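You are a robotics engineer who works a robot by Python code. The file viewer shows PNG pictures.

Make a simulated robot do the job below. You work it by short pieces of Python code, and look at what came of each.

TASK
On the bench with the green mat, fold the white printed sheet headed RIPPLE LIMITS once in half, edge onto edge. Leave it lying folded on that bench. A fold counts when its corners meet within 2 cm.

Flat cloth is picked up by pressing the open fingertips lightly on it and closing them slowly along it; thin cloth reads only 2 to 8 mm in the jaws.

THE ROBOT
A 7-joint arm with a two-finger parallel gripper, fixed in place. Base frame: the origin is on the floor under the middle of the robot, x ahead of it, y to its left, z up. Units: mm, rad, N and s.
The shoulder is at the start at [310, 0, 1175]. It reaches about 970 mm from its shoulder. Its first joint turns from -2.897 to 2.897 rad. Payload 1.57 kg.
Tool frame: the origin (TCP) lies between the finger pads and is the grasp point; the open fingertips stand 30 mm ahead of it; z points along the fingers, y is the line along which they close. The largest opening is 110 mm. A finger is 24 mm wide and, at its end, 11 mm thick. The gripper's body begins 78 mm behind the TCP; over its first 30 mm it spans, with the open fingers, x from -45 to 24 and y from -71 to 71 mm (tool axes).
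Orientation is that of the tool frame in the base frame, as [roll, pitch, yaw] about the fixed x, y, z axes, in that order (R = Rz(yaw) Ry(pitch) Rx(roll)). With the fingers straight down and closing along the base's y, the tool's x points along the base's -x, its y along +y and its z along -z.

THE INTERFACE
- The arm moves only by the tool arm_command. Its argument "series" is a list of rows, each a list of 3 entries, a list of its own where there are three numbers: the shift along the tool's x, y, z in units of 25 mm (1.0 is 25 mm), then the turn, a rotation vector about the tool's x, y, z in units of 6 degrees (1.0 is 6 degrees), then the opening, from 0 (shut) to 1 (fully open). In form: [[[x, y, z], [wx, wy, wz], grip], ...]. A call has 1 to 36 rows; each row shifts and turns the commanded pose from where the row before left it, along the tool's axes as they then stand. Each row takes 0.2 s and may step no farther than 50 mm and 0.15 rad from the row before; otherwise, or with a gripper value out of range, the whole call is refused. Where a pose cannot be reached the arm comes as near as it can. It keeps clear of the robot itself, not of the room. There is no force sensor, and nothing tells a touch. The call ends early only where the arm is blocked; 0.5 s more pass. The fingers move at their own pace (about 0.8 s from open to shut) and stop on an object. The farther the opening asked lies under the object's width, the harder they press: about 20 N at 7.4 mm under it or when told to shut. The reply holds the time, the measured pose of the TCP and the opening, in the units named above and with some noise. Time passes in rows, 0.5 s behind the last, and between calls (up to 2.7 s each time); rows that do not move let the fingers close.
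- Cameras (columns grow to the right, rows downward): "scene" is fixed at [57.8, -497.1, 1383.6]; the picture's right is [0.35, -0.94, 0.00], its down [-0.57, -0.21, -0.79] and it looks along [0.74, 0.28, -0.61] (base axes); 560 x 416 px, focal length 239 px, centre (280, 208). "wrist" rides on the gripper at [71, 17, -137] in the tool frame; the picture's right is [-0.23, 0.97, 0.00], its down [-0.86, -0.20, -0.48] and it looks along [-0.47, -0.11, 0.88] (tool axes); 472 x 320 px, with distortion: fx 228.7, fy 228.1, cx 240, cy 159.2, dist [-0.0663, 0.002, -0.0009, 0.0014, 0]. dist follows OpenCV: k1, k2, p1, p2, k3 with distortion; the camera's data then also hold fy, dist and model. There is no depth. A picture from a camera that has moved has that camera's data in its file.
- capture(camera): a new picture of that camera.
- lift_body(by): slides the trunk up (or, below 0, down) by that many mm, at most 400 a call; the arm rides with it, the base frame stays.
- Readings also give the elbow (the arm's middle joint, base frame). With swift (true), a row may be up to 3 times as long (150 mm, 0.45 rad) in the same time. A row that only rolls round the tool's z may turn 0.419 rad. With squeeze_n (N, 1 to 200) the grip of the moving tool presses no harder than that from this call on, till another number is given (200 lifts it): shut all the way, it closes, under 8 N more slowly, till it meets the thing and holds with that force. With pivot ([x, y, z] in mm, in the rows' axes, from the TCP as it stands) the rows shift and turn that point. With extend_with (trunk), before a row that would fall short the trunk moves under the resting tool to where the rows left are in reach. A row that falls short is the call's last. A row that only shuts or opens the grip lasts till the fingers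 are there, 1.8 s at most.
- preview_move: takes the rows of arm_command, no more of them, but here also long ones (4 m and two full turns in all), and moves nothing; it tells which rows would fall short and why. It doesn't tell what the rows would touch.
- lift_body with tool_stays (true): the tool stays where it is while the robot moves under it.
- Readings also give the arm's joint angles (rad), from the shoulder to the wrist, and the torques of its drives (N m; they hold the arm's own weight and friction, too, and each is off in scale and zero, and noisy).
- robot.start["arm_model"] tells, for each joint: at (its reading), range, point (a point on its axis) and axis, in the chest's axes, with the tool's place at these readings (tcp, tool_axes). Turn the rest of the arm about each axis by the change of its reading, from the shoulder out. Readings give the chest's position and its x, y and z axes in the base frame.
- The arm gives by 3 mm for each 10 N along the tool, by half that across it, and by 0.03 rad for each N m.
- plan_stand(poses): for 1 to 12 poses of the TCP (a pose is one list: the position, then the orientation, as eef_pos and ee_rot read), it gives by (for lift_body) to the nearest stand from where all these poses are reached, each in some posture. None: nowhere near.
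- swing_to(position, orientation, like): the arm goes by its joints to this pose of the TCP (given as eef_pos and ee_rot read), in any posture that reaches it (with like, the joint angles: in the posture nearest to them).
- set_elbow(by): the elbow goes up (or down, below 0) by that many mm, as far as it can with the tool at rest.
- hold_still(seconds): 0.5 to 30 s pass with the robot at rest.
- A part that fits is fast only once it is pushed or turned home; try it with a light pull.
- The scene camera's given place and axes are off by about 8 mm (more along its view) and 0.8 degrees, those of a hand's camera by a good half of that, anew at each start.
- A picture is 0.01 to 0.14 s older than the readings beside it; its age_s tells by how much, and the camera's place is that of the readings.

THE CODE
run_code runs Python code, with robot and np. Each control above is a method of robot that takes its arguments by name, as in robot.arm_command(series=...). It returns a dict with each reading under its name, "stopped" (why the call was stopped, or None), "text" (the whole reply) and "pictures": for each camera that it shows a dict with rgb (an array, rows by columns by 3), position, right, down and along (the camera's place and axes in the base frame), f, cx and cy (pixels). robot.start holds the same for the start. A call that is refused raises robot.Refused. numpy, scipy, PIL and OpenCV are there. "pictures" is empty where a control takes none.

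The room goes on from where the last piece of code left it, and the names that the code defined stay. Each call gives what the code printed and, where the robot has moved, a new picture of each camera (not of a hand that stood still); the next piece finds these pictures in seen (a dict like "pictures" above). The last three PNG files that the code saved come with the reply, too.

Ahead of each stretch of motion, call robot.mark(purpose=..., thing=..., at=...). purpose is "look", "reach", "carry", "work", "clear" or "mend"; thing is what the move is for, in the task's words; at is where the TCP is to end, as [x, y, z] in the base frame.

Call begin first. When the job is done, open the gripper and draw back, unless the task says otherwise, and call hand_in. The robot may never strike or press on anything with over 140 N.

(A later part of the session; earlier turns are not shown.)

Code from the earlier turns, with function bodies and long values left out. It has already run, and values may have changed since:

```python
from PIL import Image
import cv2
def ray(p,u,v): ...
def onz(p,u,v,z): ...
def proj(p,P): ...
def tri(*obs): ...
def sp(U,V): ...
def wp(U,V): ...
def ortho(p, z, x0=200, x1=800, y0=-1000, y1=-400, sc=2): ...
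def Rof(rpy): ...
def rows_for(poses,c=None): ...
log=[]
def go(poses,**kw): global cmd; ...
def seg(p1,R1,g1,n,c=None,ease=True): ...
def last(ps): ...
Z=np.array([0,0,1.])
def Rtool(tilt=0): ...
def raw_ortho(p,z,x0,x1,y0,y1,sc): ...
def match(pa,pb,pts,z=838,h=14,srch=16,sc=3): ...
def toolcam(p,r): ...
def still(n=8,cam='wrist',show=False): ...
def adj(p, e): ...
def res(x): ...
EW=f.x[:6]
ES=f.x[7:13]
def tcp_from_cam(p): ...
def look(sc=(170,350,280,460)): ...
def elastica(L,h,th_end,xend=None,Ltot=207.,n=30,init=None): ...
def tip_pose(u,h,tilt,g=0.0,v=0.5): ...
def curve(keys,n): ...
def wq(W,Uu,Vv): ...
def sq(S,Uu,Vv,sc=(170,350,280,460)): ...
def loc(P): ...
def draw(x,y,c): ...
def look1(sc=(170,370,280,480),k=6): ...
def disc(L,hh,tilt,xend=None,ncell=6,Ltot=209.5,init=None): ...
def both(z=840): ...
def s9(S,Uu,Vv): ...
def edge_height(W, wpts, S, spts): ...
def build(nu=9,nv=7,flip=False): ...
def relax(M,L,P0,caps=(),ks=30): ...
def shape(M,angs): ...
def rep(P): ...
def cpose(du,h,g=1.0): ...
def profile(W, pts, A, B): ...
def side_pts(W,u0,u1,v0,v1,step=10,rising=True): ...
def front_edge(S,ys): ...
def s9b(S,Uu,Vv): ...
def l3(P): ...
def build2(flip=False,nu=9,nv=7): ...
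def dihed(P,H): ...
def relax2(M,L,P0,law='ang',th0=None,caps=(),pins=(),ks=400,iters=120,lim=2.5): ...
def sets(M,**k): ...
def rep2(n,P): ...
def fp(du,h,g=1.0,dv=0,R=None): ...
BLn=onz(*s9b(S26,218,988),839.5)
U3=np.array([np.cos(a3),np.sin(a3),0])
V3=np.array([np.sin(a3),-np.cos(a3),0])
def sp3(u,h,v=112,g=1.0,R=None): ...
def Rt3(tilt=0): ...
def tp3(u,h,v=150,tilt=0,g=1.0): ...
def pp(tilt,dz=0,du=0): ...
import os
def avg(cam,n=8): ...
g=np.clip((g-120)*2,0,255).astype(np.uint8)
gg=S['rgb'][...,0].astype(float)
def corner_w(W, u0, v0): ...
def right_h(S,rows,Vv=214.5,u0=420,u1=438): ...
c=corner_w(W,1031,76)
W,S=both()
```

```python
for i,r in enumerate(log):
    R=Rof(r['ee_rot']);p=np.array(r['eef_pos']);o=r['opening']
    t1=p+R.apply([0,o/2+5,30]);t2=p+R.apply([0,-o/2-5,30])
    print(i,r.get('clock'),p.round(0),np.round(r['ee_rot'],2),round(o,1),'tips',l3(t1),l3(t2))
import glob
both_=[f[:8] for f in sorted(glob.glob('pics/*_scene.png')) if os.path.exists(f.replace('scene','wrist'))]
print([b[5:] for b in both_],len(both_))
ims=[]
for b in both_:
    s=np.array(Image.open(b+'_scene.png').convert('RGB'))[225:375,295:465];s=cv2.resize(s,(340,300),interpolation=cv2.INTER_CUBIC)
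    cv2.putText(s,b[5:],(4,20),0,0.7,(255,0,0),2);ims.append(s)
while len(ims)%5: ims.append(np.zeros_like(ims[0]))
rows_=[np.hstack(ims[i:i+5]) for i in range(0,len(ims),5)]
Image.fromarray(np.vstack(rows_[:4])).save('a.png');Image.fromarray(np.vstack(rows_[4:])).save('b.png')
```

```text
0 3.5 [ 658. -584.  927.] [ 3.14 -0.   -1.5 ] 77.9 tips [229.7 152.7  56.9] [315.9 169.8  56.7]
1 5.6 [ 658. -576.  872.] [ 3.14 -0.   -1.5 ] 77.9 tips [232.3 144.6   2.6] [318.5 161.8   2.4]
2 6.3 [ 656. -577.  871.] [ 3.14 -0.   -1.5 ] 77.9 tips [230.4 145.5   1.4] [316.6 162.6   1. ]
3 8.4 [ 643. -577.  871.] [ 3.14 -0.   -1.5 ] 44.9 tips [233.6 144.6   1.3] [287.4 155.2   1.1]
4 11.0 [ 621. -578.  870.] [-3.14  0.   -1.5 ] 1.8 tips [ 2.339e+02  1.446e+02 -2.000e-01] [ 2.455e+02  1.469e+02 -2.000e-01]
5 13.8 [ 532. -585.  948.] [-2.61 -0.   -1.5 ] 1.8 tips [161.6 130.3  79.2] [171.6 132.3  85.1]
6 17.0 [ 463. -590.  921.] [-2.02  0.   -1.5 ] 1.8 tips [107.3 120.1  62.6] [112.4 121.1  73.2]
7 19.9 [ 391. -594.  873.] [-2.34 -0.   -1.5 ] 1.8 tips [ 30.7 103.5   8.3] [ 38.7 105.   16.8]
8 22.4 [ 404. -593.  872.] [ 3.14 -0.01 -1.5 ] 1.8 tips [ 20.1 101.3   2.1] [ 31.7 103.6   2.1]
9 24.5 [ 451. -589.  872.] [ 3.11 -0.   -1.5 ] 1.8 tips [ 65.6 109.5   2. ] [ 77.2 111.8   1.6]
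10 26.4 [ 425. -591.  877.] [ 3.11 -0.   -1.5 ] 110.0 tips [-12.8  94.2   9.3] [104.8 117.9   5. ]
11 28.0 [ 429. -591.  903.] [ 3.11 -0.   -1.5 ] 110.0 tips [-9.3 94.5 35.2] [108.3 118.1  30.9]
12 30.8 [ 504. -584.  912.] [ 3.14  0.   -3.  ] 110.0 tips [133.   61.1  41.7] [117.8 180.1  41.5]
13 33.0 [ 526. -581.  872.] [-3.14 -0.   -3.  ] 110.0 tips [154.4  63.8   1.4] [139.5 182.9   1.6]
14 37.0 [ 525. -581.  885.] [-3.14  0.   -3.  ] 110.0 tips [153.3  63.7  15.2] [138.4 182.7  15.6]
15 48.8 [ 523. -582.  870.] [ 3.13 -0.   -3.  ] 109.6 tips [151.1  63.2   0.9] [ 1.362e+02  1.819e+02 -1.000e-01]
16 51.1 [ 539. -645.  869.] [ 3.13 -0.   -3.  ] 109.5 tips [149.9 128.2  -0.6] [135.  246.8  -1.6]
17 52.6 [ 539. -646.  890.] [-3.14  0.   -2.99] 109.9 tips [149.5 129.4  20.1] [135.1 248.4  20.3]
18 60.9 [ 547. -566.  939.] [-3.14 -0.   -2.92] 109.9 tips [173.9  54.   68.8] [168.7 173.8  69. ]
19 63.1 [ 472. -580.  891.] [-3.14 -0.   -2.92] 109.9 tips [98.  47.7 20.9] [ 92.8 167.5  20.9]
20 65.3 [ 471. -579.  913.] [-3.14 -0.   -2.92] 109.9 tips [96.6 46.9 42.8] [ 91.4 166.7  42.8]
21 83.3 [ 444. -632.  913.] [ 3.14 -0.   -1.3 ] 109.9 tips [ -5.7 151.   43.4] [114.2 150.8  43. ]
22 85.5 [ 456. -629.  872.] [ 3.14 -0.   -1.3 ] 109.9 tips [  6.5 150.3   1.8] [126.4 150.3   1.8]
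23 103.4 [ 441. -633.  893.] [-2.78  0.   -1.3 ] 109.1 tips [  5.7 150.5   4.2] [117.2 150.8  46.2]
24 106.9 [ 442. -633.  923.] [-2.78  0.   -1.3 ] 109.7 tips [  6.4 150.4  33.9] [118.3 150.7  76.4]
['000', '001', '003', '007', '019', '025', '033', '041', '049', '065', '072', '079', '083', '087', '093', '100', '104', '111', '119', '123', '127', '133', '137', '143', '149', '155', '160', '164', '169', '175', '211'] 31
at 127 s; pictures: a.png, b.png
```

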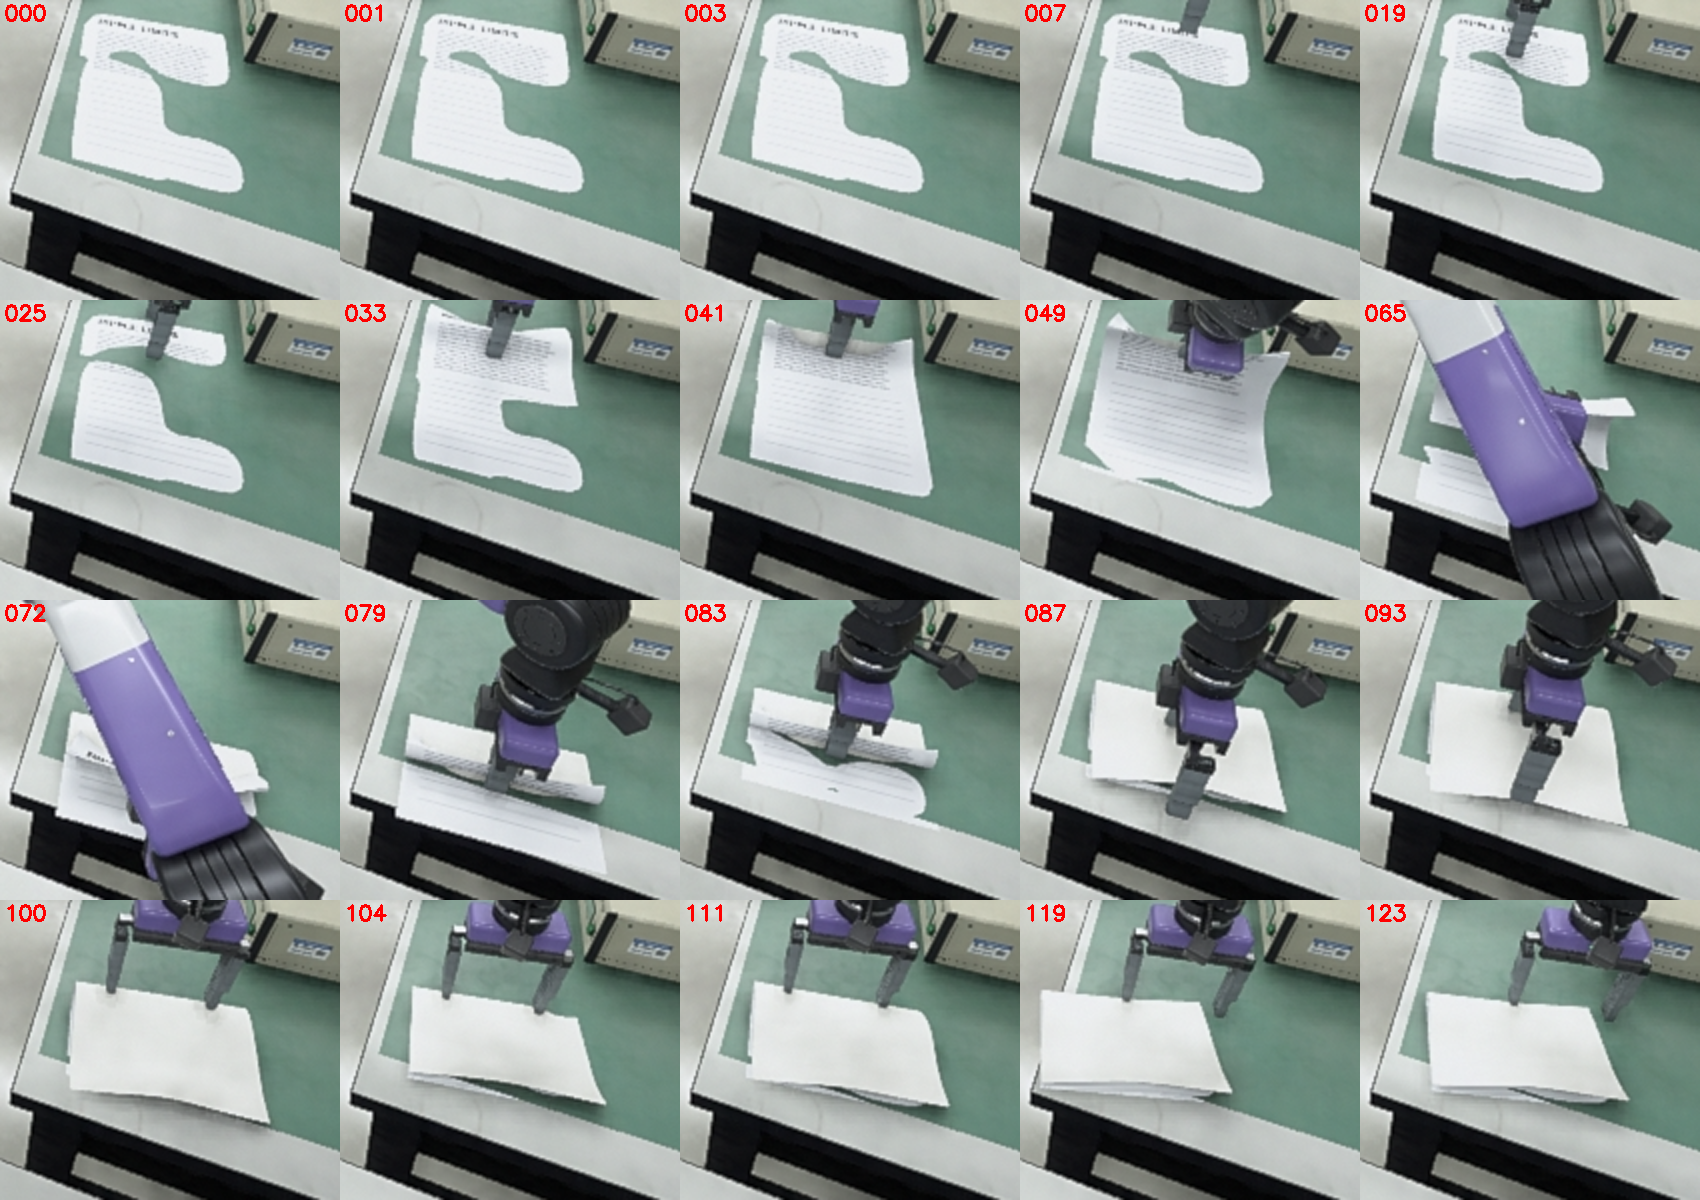

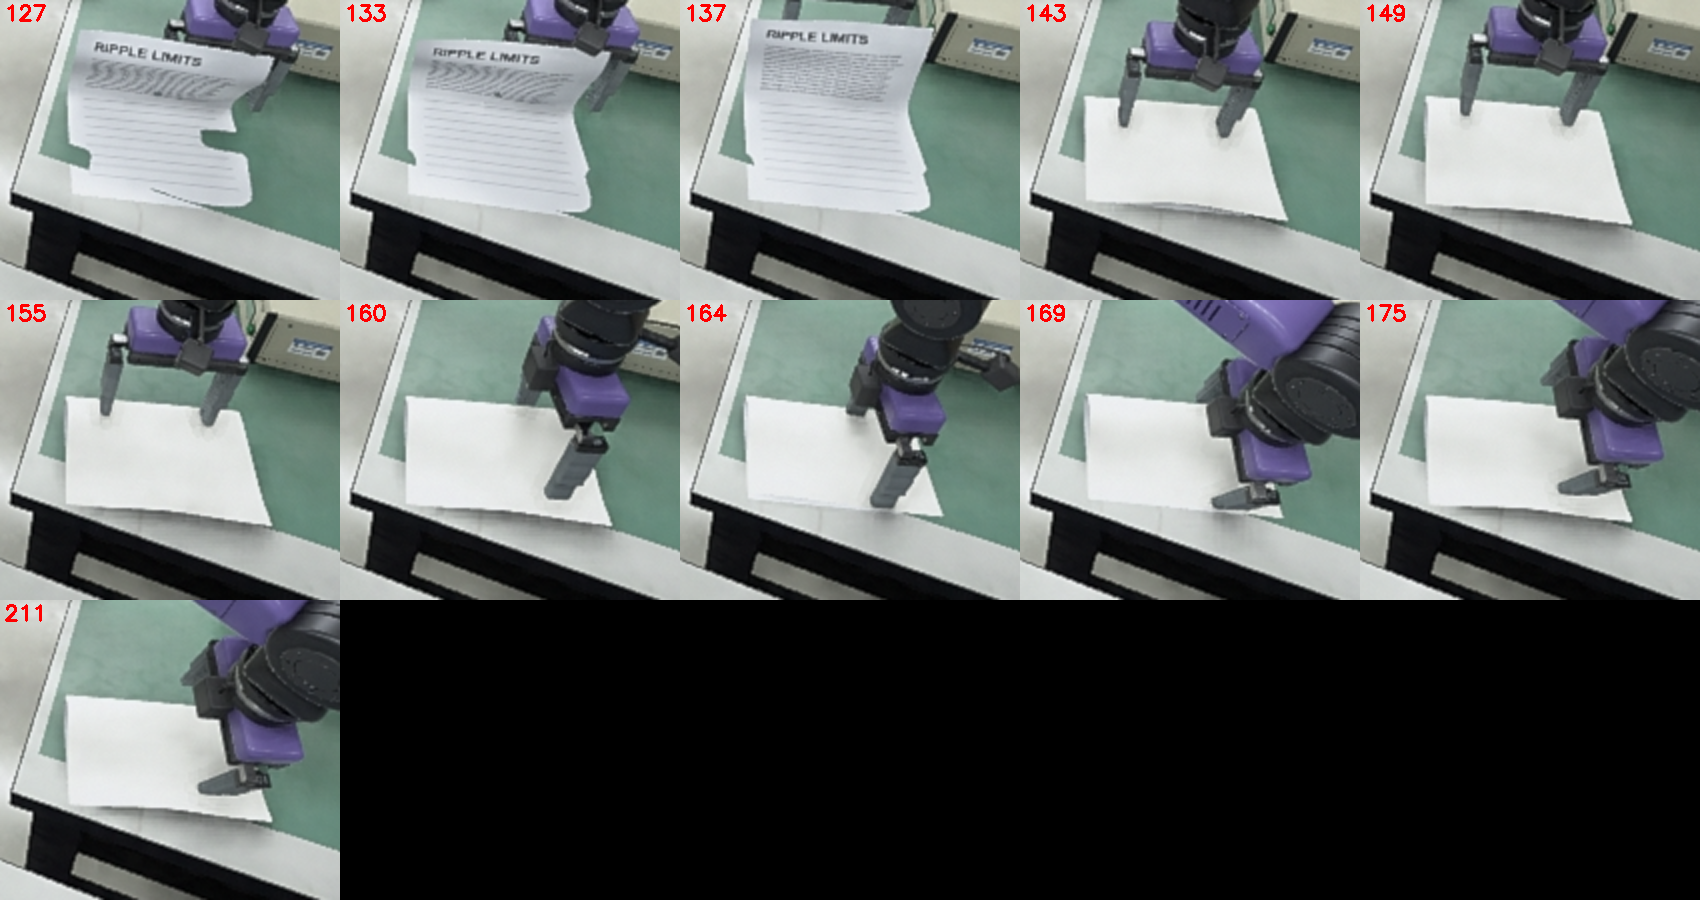

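```python
import json
def loadp(n,cam):
    j=json.load(open(f'pics/{n}_{cam}.json'));p={k:(np.array(v) if isinstance(v,list) else v) for k,v in j.items()}
    p['rgb']=np.array(Image.open(f'pics/{n}_{cam}.png').convert('RGB'));return p
print(json.load(open('pics/137_scene.json')));print(json.load(open('pics/137_wrist.json')))
def Sload(n):
    p=dict(S);p['rgb']=np.array(Image.open(f'pics/{n}_scene.png').convert('RGB'));return p
def sideview(p,Vv=216,u0=-40,u1=220,h0=-15,h1=160,sc=4,B=None):
    B=BLn if B is None else B
    us=np.arange(u0,u1,1/sc);hs=np.arange(h1,h0,-1/sc);Hh,Uu=np.meshgrid(hs,us,indexing='ij')
    P=np.array([B[0],B[1],840])+Uu.ravel()[:,None]*U3+Vv*V3+Hh.ravel()[:,None]*Z
    uv=proj(p,P).reshape(*Uu.shape,2).astype(np.float32);im=cv2.remap(p['rgb'],uv[...,0],uv[...,1],cv2.INTER_CUBIC)
    for u in range(int(np.ceil(u0/20))*20,u1,20):
        for h in range(0,h1,20): cv2.drawMarker(im,(int((u-u0)*sc),int((h1-h)*sc)),(255,0,0),cv2.MARKER_CROSS,5,1)
        cv2.putText(im,str(u),(int((u-u0)*sc)-10,im.shape[0]-5),0,0.4,(255,0,0),1)
    for h in range(0,h1,20): cv2.putText(im,str(h),(2,int((h1-h)*sc)+4),0,0.4,(255,0,0),1)
    return im
Image.fromarray(np.vstack([sideview(Sload(n)) for n in ('133','137')])).save('a.png')
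Image.fromarray(np.vstack([sideview(Sload(n),h1=70) for n in ('143','149','155')])).save('b.png')
```

```text
{'position': [57.8, -497.1, 1383.6], 'right': [0.3522, -0.9359, 0.0], 'down': [-0.5711, -0.2149, -0.7922], 'along': [0.7415, 0.279, -0.6102], 'f': 239.4, 'cx': 280.0, 'cy': 208.0, 'age_s': 0.038}
{'position': [475.9, -564.5, 1076.1], 'right': [0.0031, 1.0, -0.0014], 'down': [0.8799, -0.0021, 0.4751], 'along': [0.4751, -0.0026, -0.8799], 'f': 228.7, 'cx': 240.0, 'cy': 159.2, 'fy': 228.1, 'dist': [-0.0663, 0.002, -0.0009, 0.0014, 0], 'model': 'radial', 'age_s': 0.046}
at 127 s; pictures: a.png, b.png
```

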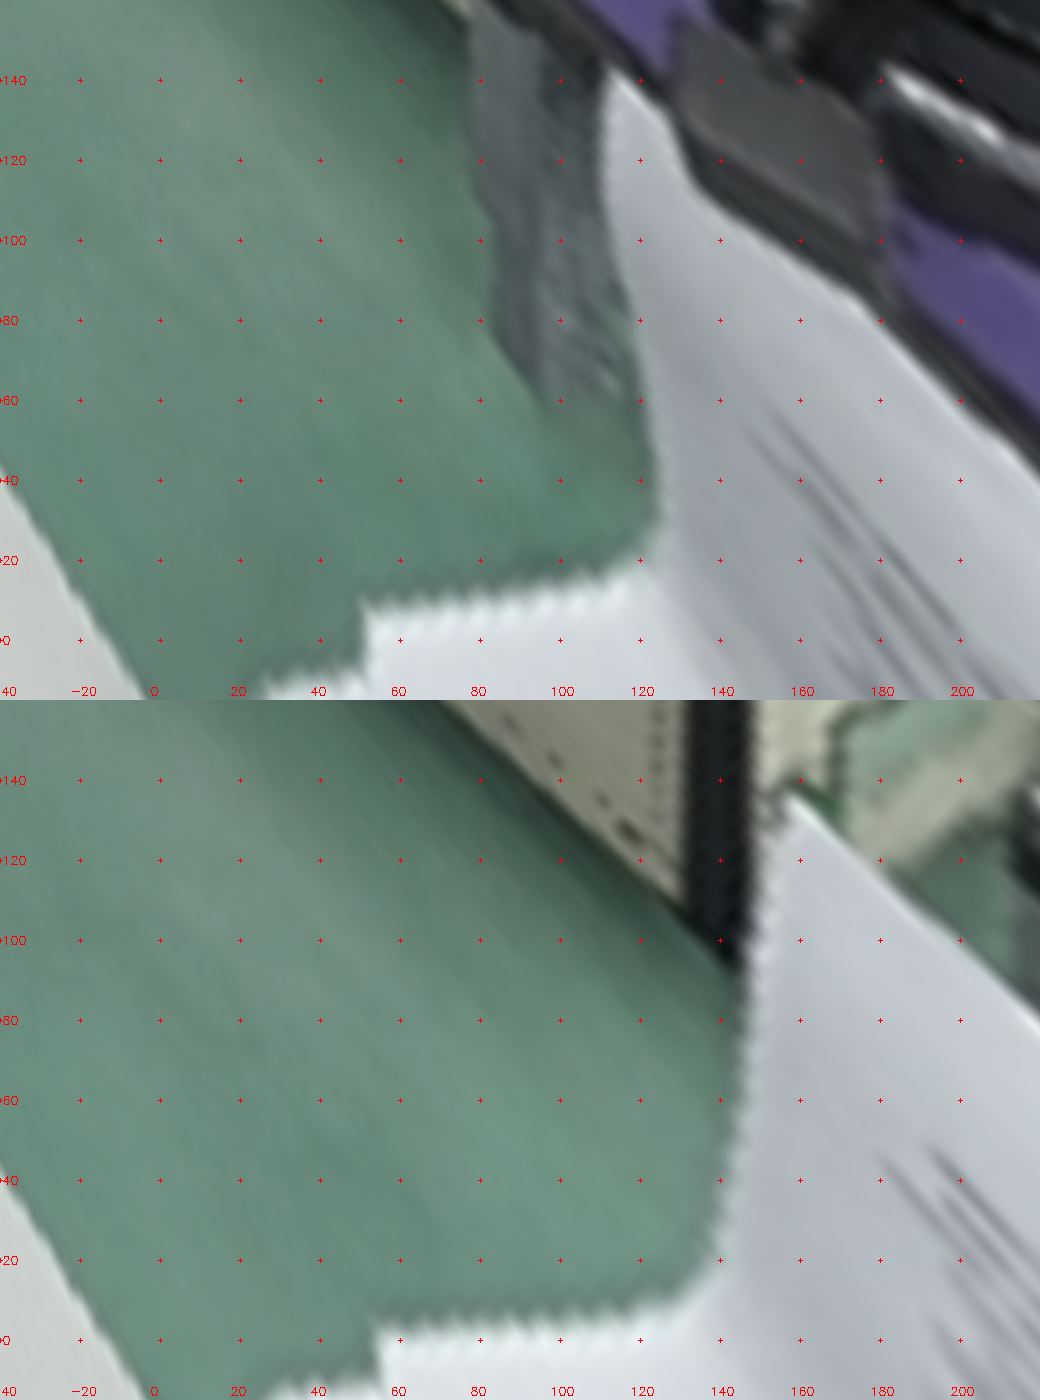

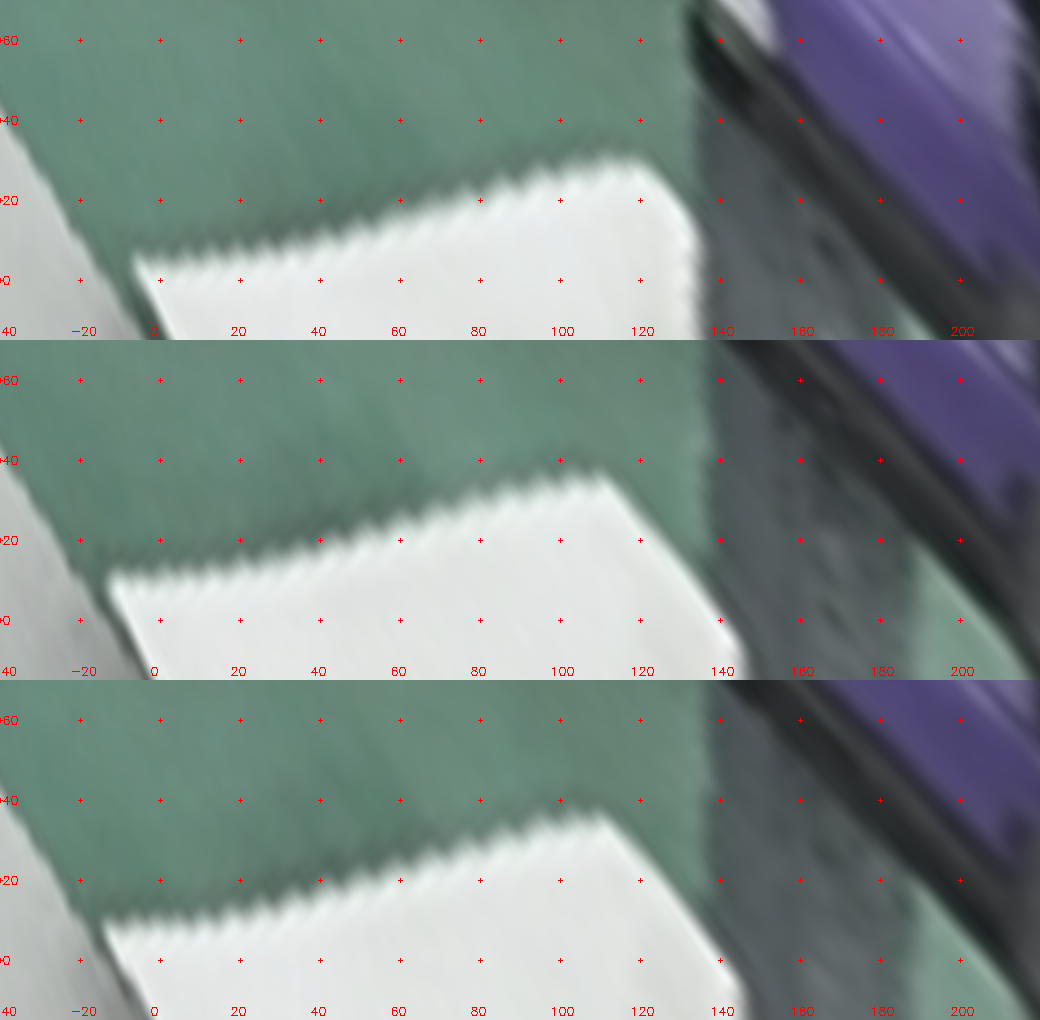

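```python
def wim(n,sc=1.7):
    s=np.array(Image.open(f'pics/{n}_wrist.png').convert('RGB'));s=cv2.resize(s,None,fx=sc,fy=sc,interpolation=cv2.INTER_CUBIC)
    cv2.putText(s,n,(4,24),0,0.8,(255,0,0),2);return s
def grid(ns,c=2): 
    ims=[wim(n) for n in ns];return np.vstack([np.hstack(ims[i:i+c]) for i in range(0,len(ims),c)])
Image.fromarray(grid(['033','041','049','065','072','079'])).save('a.png')
Image.fromarray(grid(['083','087','093','100','104','111'])).save('b.png')
Image.fromarray(grid(['137','143','155','160','164','169'])).save('d.png')
```

```text
at 127 s; pictures: a.png, b.png, d.png
```

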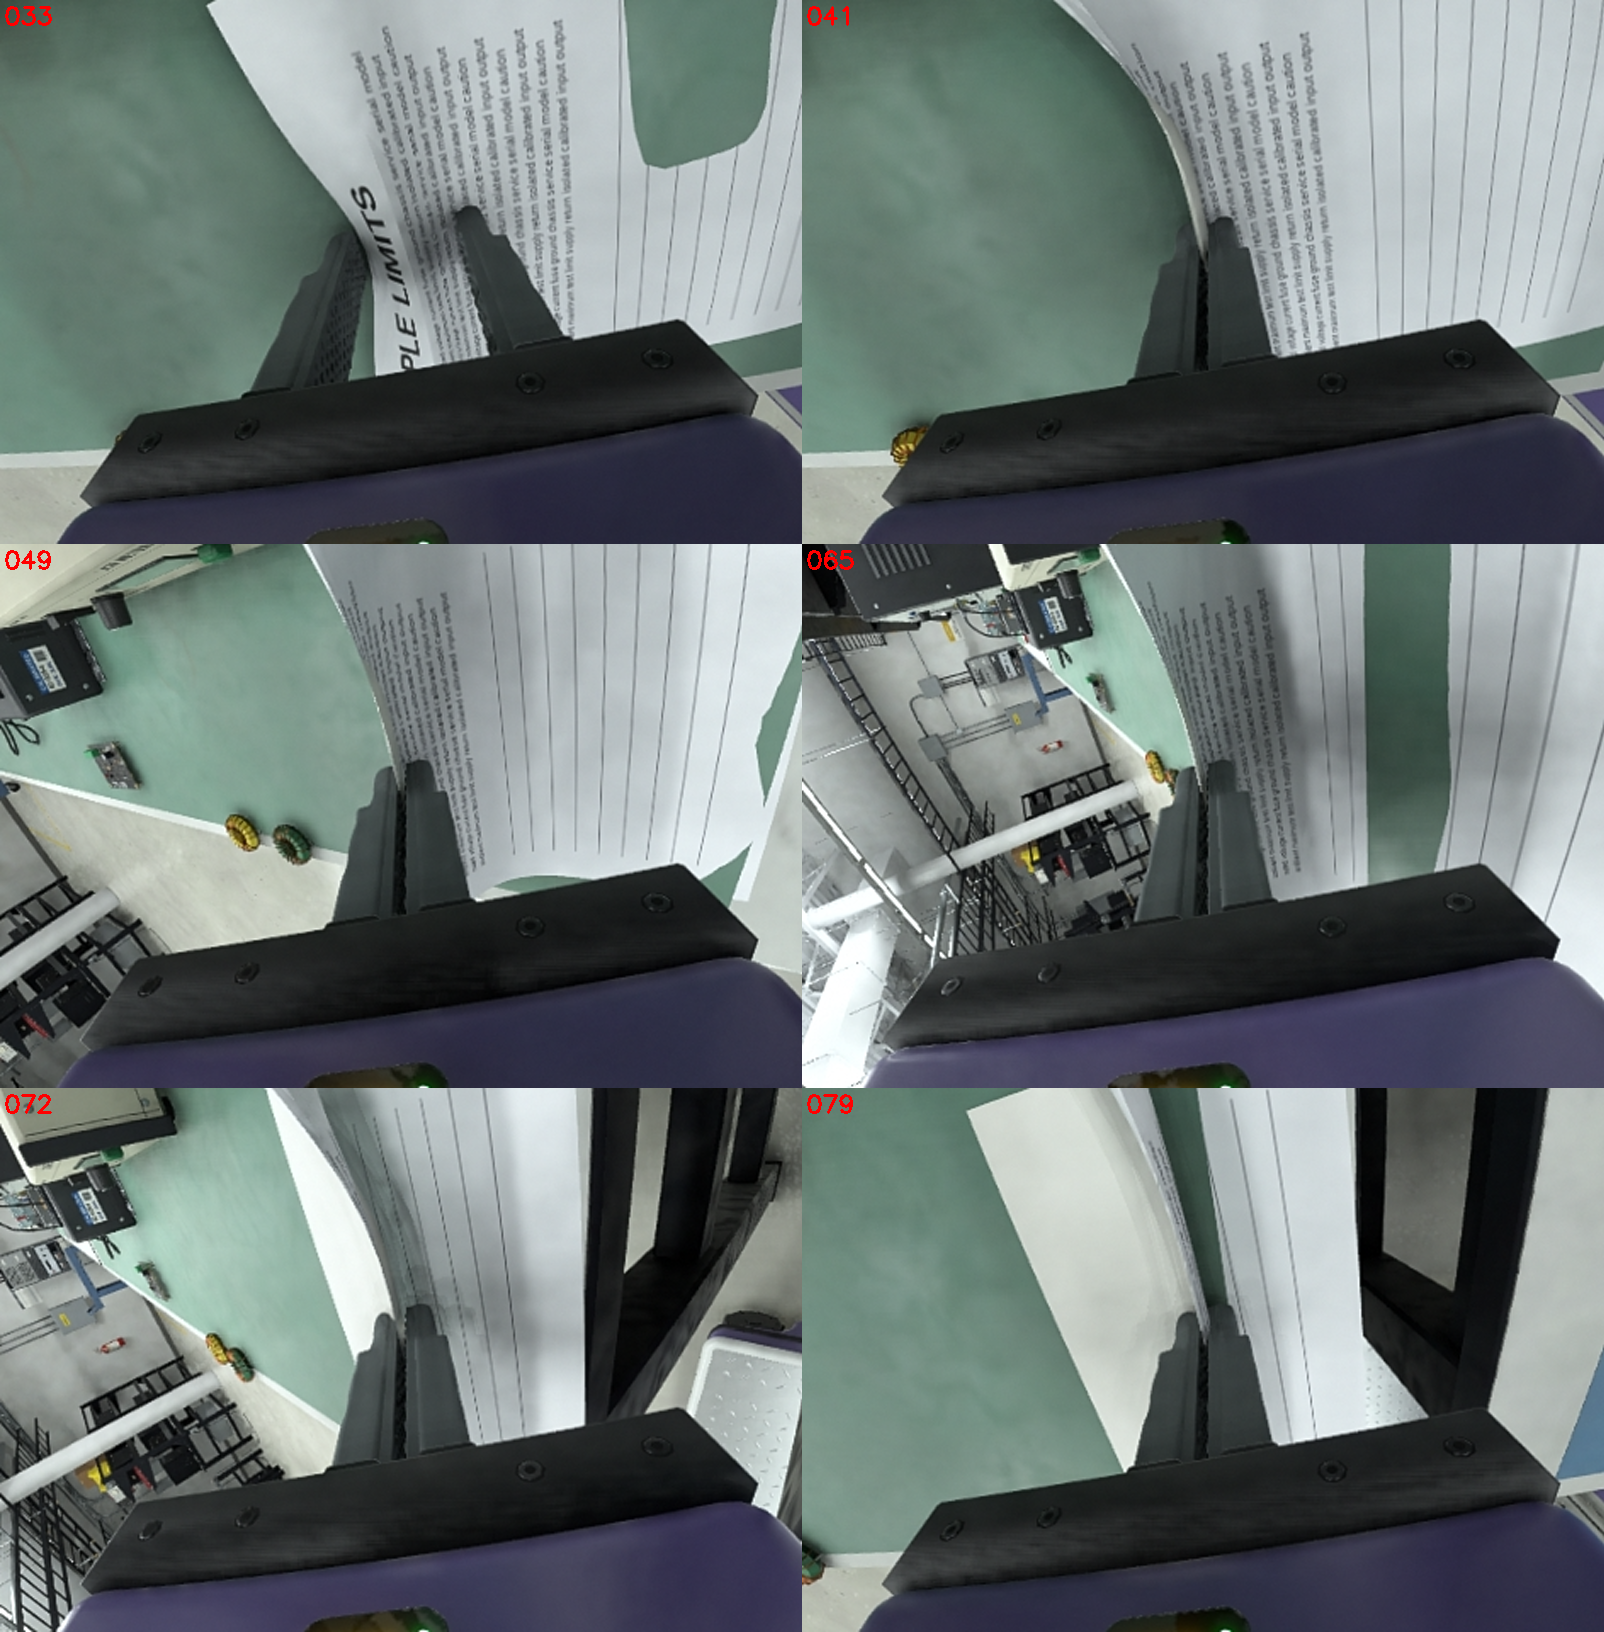

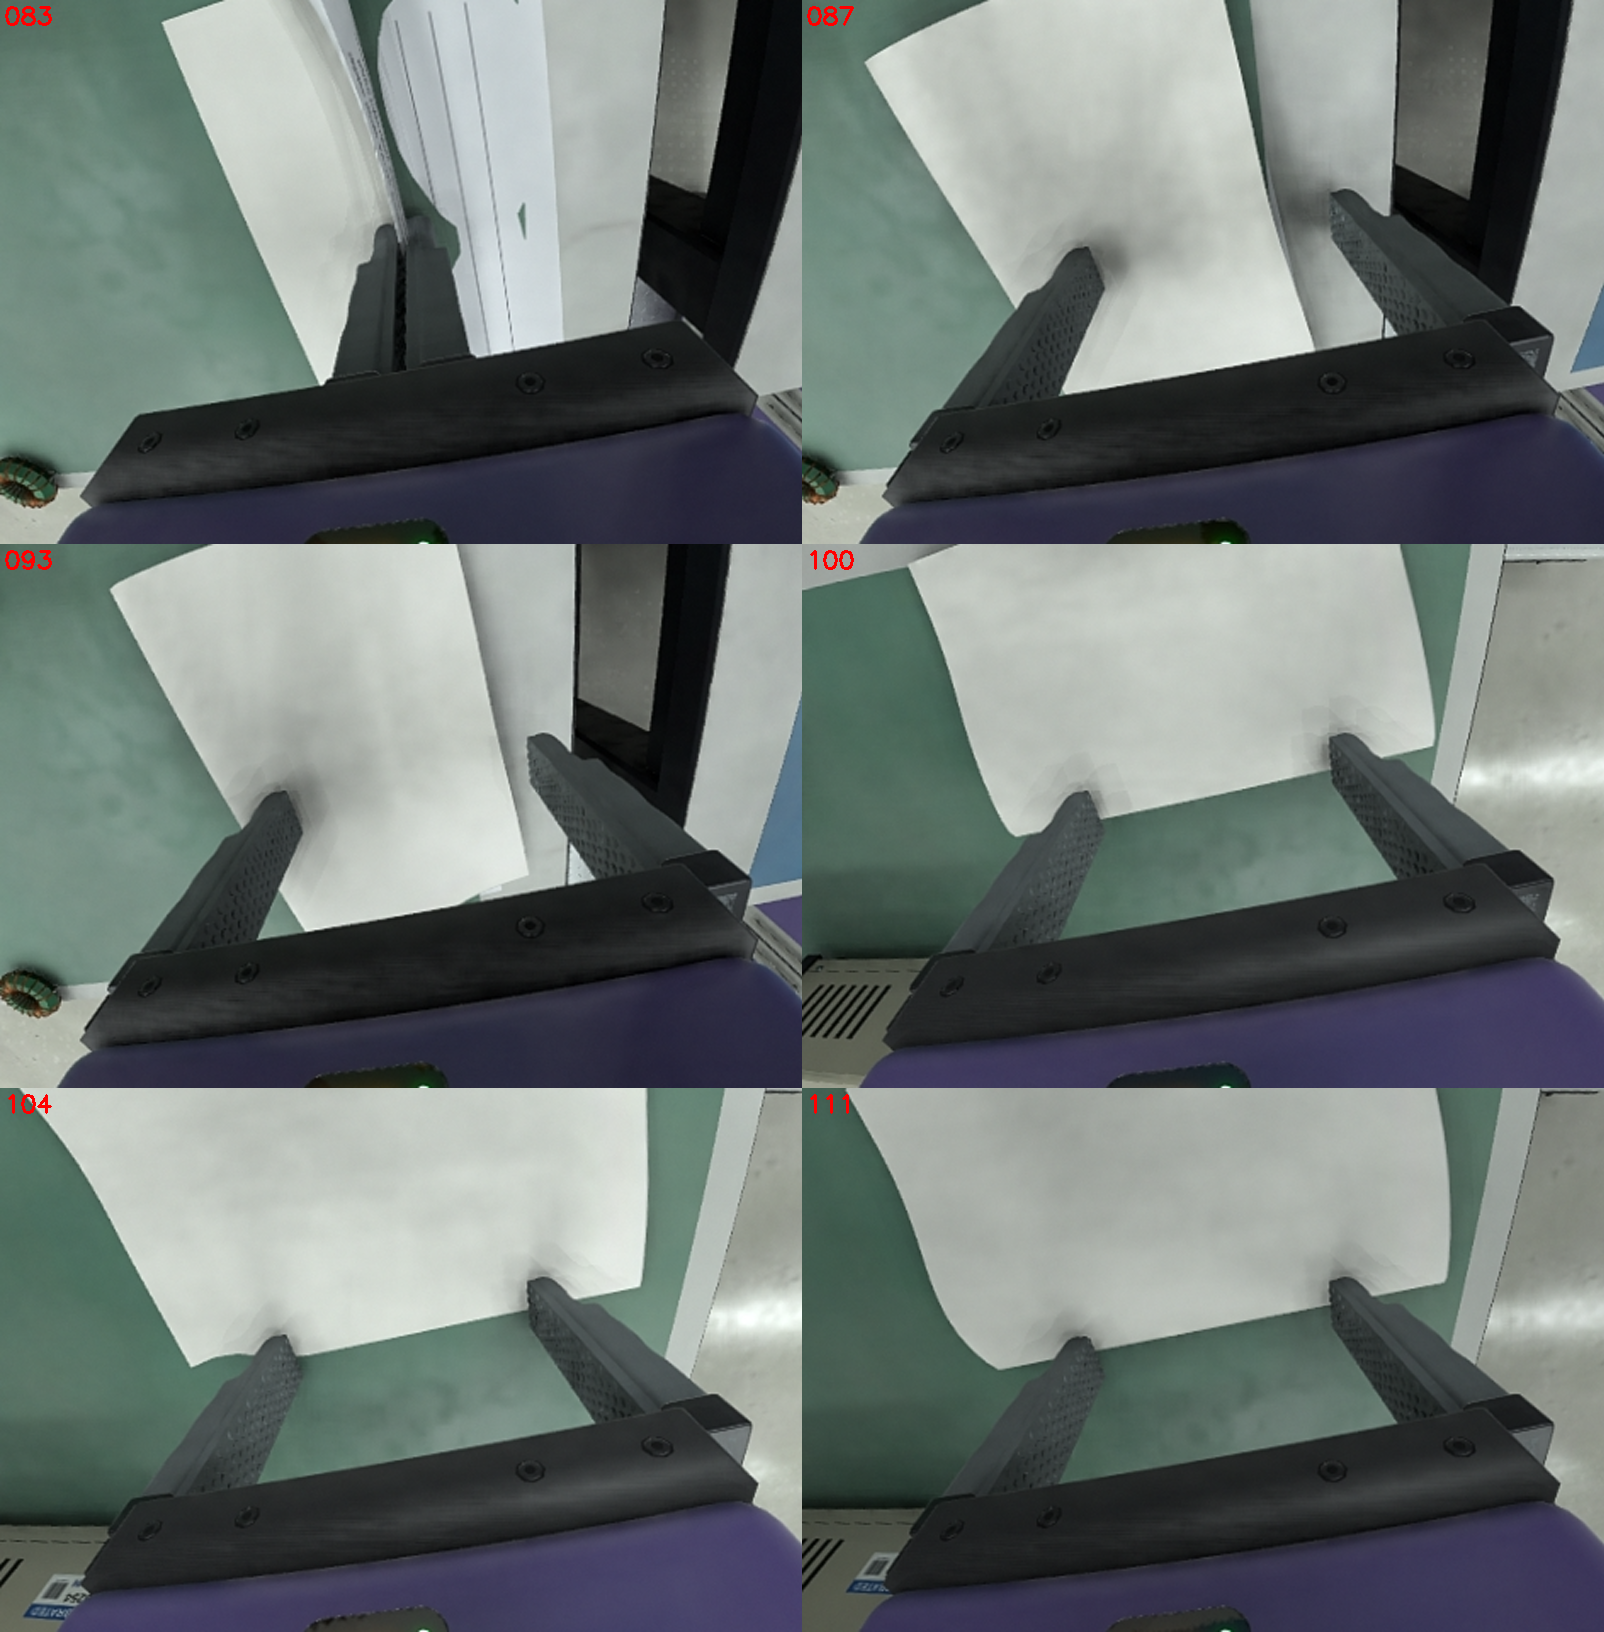

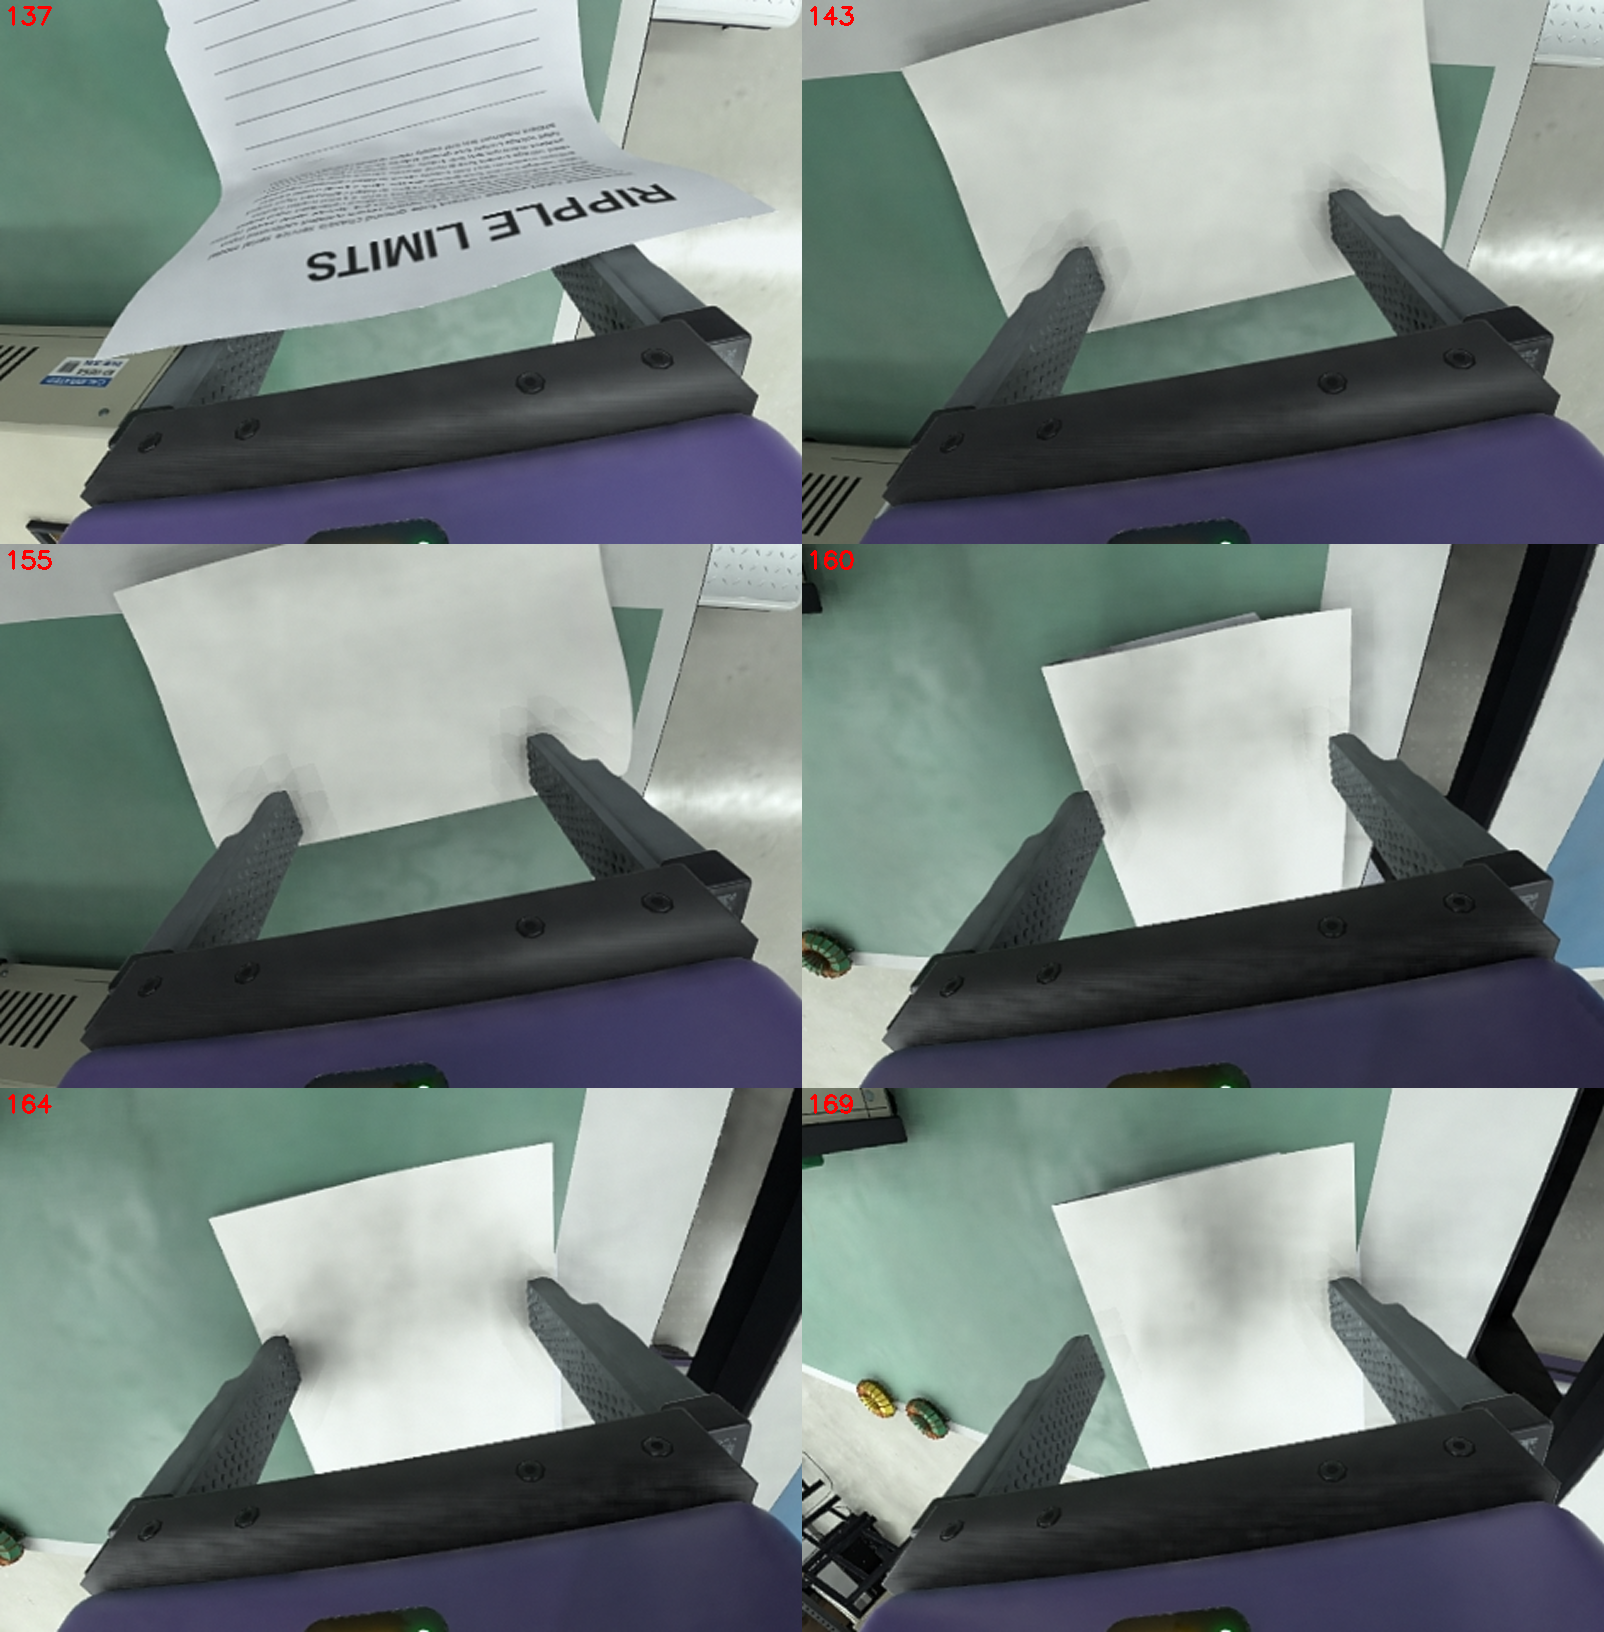

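```python
vv=198
a=tp3(58,42,vv);e=tp3(72.5,-1.5,vv)
robot.mark(purpose="work",thing="crease of the RIPPLE LIMITS sheet, right end",at=[float(x) for x in e[0]])
path=seg(a[0],a[1],1.0,7)
arc=[(118.5,37),(119.5,32),(122,27),(125,22),(127.5,17),(129.8,12.5),(131.3,8.5),(132.2,5),(132.5,2),(132.5,0),(132.5,-1.5)]
path+=[tp3(u-60,h,vv) for u,h in arc]
for p,R,g in path: print(l3(p+R.apply([0,60,30])),l3(p+R.apply([0,-60,30])))
pv=robot.preview_move(series=rows_for(path)[0]);print(pv['text'])
```

```text
[  5.6 155.   33.8] [119.  155.   72.8]
[  3.9 161.7  34.9] [119.2 161.7  68. ]
[  2.  170.   36.5] [119.2 170.   62.3]
[  0.2 178.8  38.3] [118.8 178.8  56.2]
[ -1.3 187.   40.2] [118.3 187.   50.7]
[ -2.3 193.7  41.9] [117.6 193.7  46.1]
[ -2.9 198.4  43.1] [117.1 198.4  43.1]
[ -2.4 198.4  38.1] [117.6 198.4  38.1]
[ -1.4 198.4  33.1] [118.6 198.4  33.1]
[  1.1 198.4  28.1] [121.1 198.4  28.1]
[  4.1 198.4  23.1] [124.1 198.4  23.1]
[  6.6 198.4  18.1] [126.6 198.4  18.1]
[  8.9 198.4  13.6] [128.9 198.4  13.6]
[ 10.4 198.4   9.6] [130.4 198.4   9.6]
[ 11.3 198.4   6.1] [131.3 198.4   6.1]
[ 11.6 198.4   3.1] [131.6 198.4   3.1]
[ 11.6 198.4   1.1] [131.6 198.4   1.1]
[ 11.6 198.4  -0.4] [131.6 198.4  -0.4]
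every row is in reach
at 127 s; pictures: scene, wrist
```

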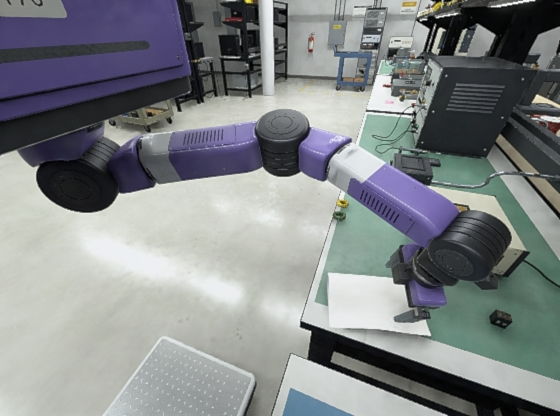

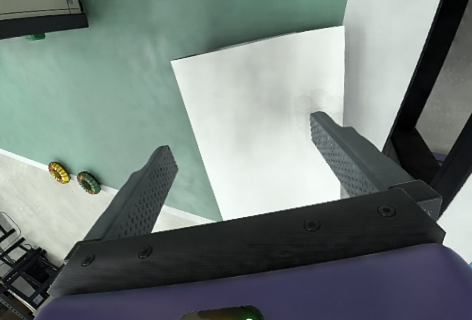

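```python
path[-2]=tp3(72.5,-0.7,vv);path[-1]=tp3(72.5,-2.5,vv)
robot.mark(purpose="work",thing="crease of the RIPPLE LIMITS sheet, right end",at=[float(x) for x in path[-1][0]])
r=go(path)
W,S=both()
R=Rof(r['ee_rot']);p=np.array(r['eef_pos']);print(l3(p+R.apply([0,60,30])),l3(p+R.apply([0,-60,30])))
```

```text
clock: 130.7
eef_pos: [473.7, -672.6, 870.4]
ee_rot: [3.139, -0.001, -1.3]
opening: 109.6
joint angles: [0.965, 1.555, 1.733, 0.791, 1.466, 1.442, -0.449]
joint torques: [2.16, 21.4, -4.95, -2.36, 0.12, -0.11, 0.01]
elbow: [495.4, -333.4, 1153.5]
joints allow a turn about the tool's z of: [3.316, -2.618]
trunk travel left (down, up): [-342.0, 268.0]
chest position: [309.6, -1.1, 1166.1]
chest axes: [[1.0, 0.0, -0.0004], [0.0, 1.0, 0.0009], [0.0004, -0.0009, 1.0]]
stopped None cmd [ 473.3 -673.7  868.6] err [0.4 1.1 1.8] rot err [-0.0017  0.0022  0.0016]
[ 12.1 197.5   0.6] [132.1 197.3   0.2]
at 131 s; pictures: scene, wrist, w1.png, s1.png, os.png
```

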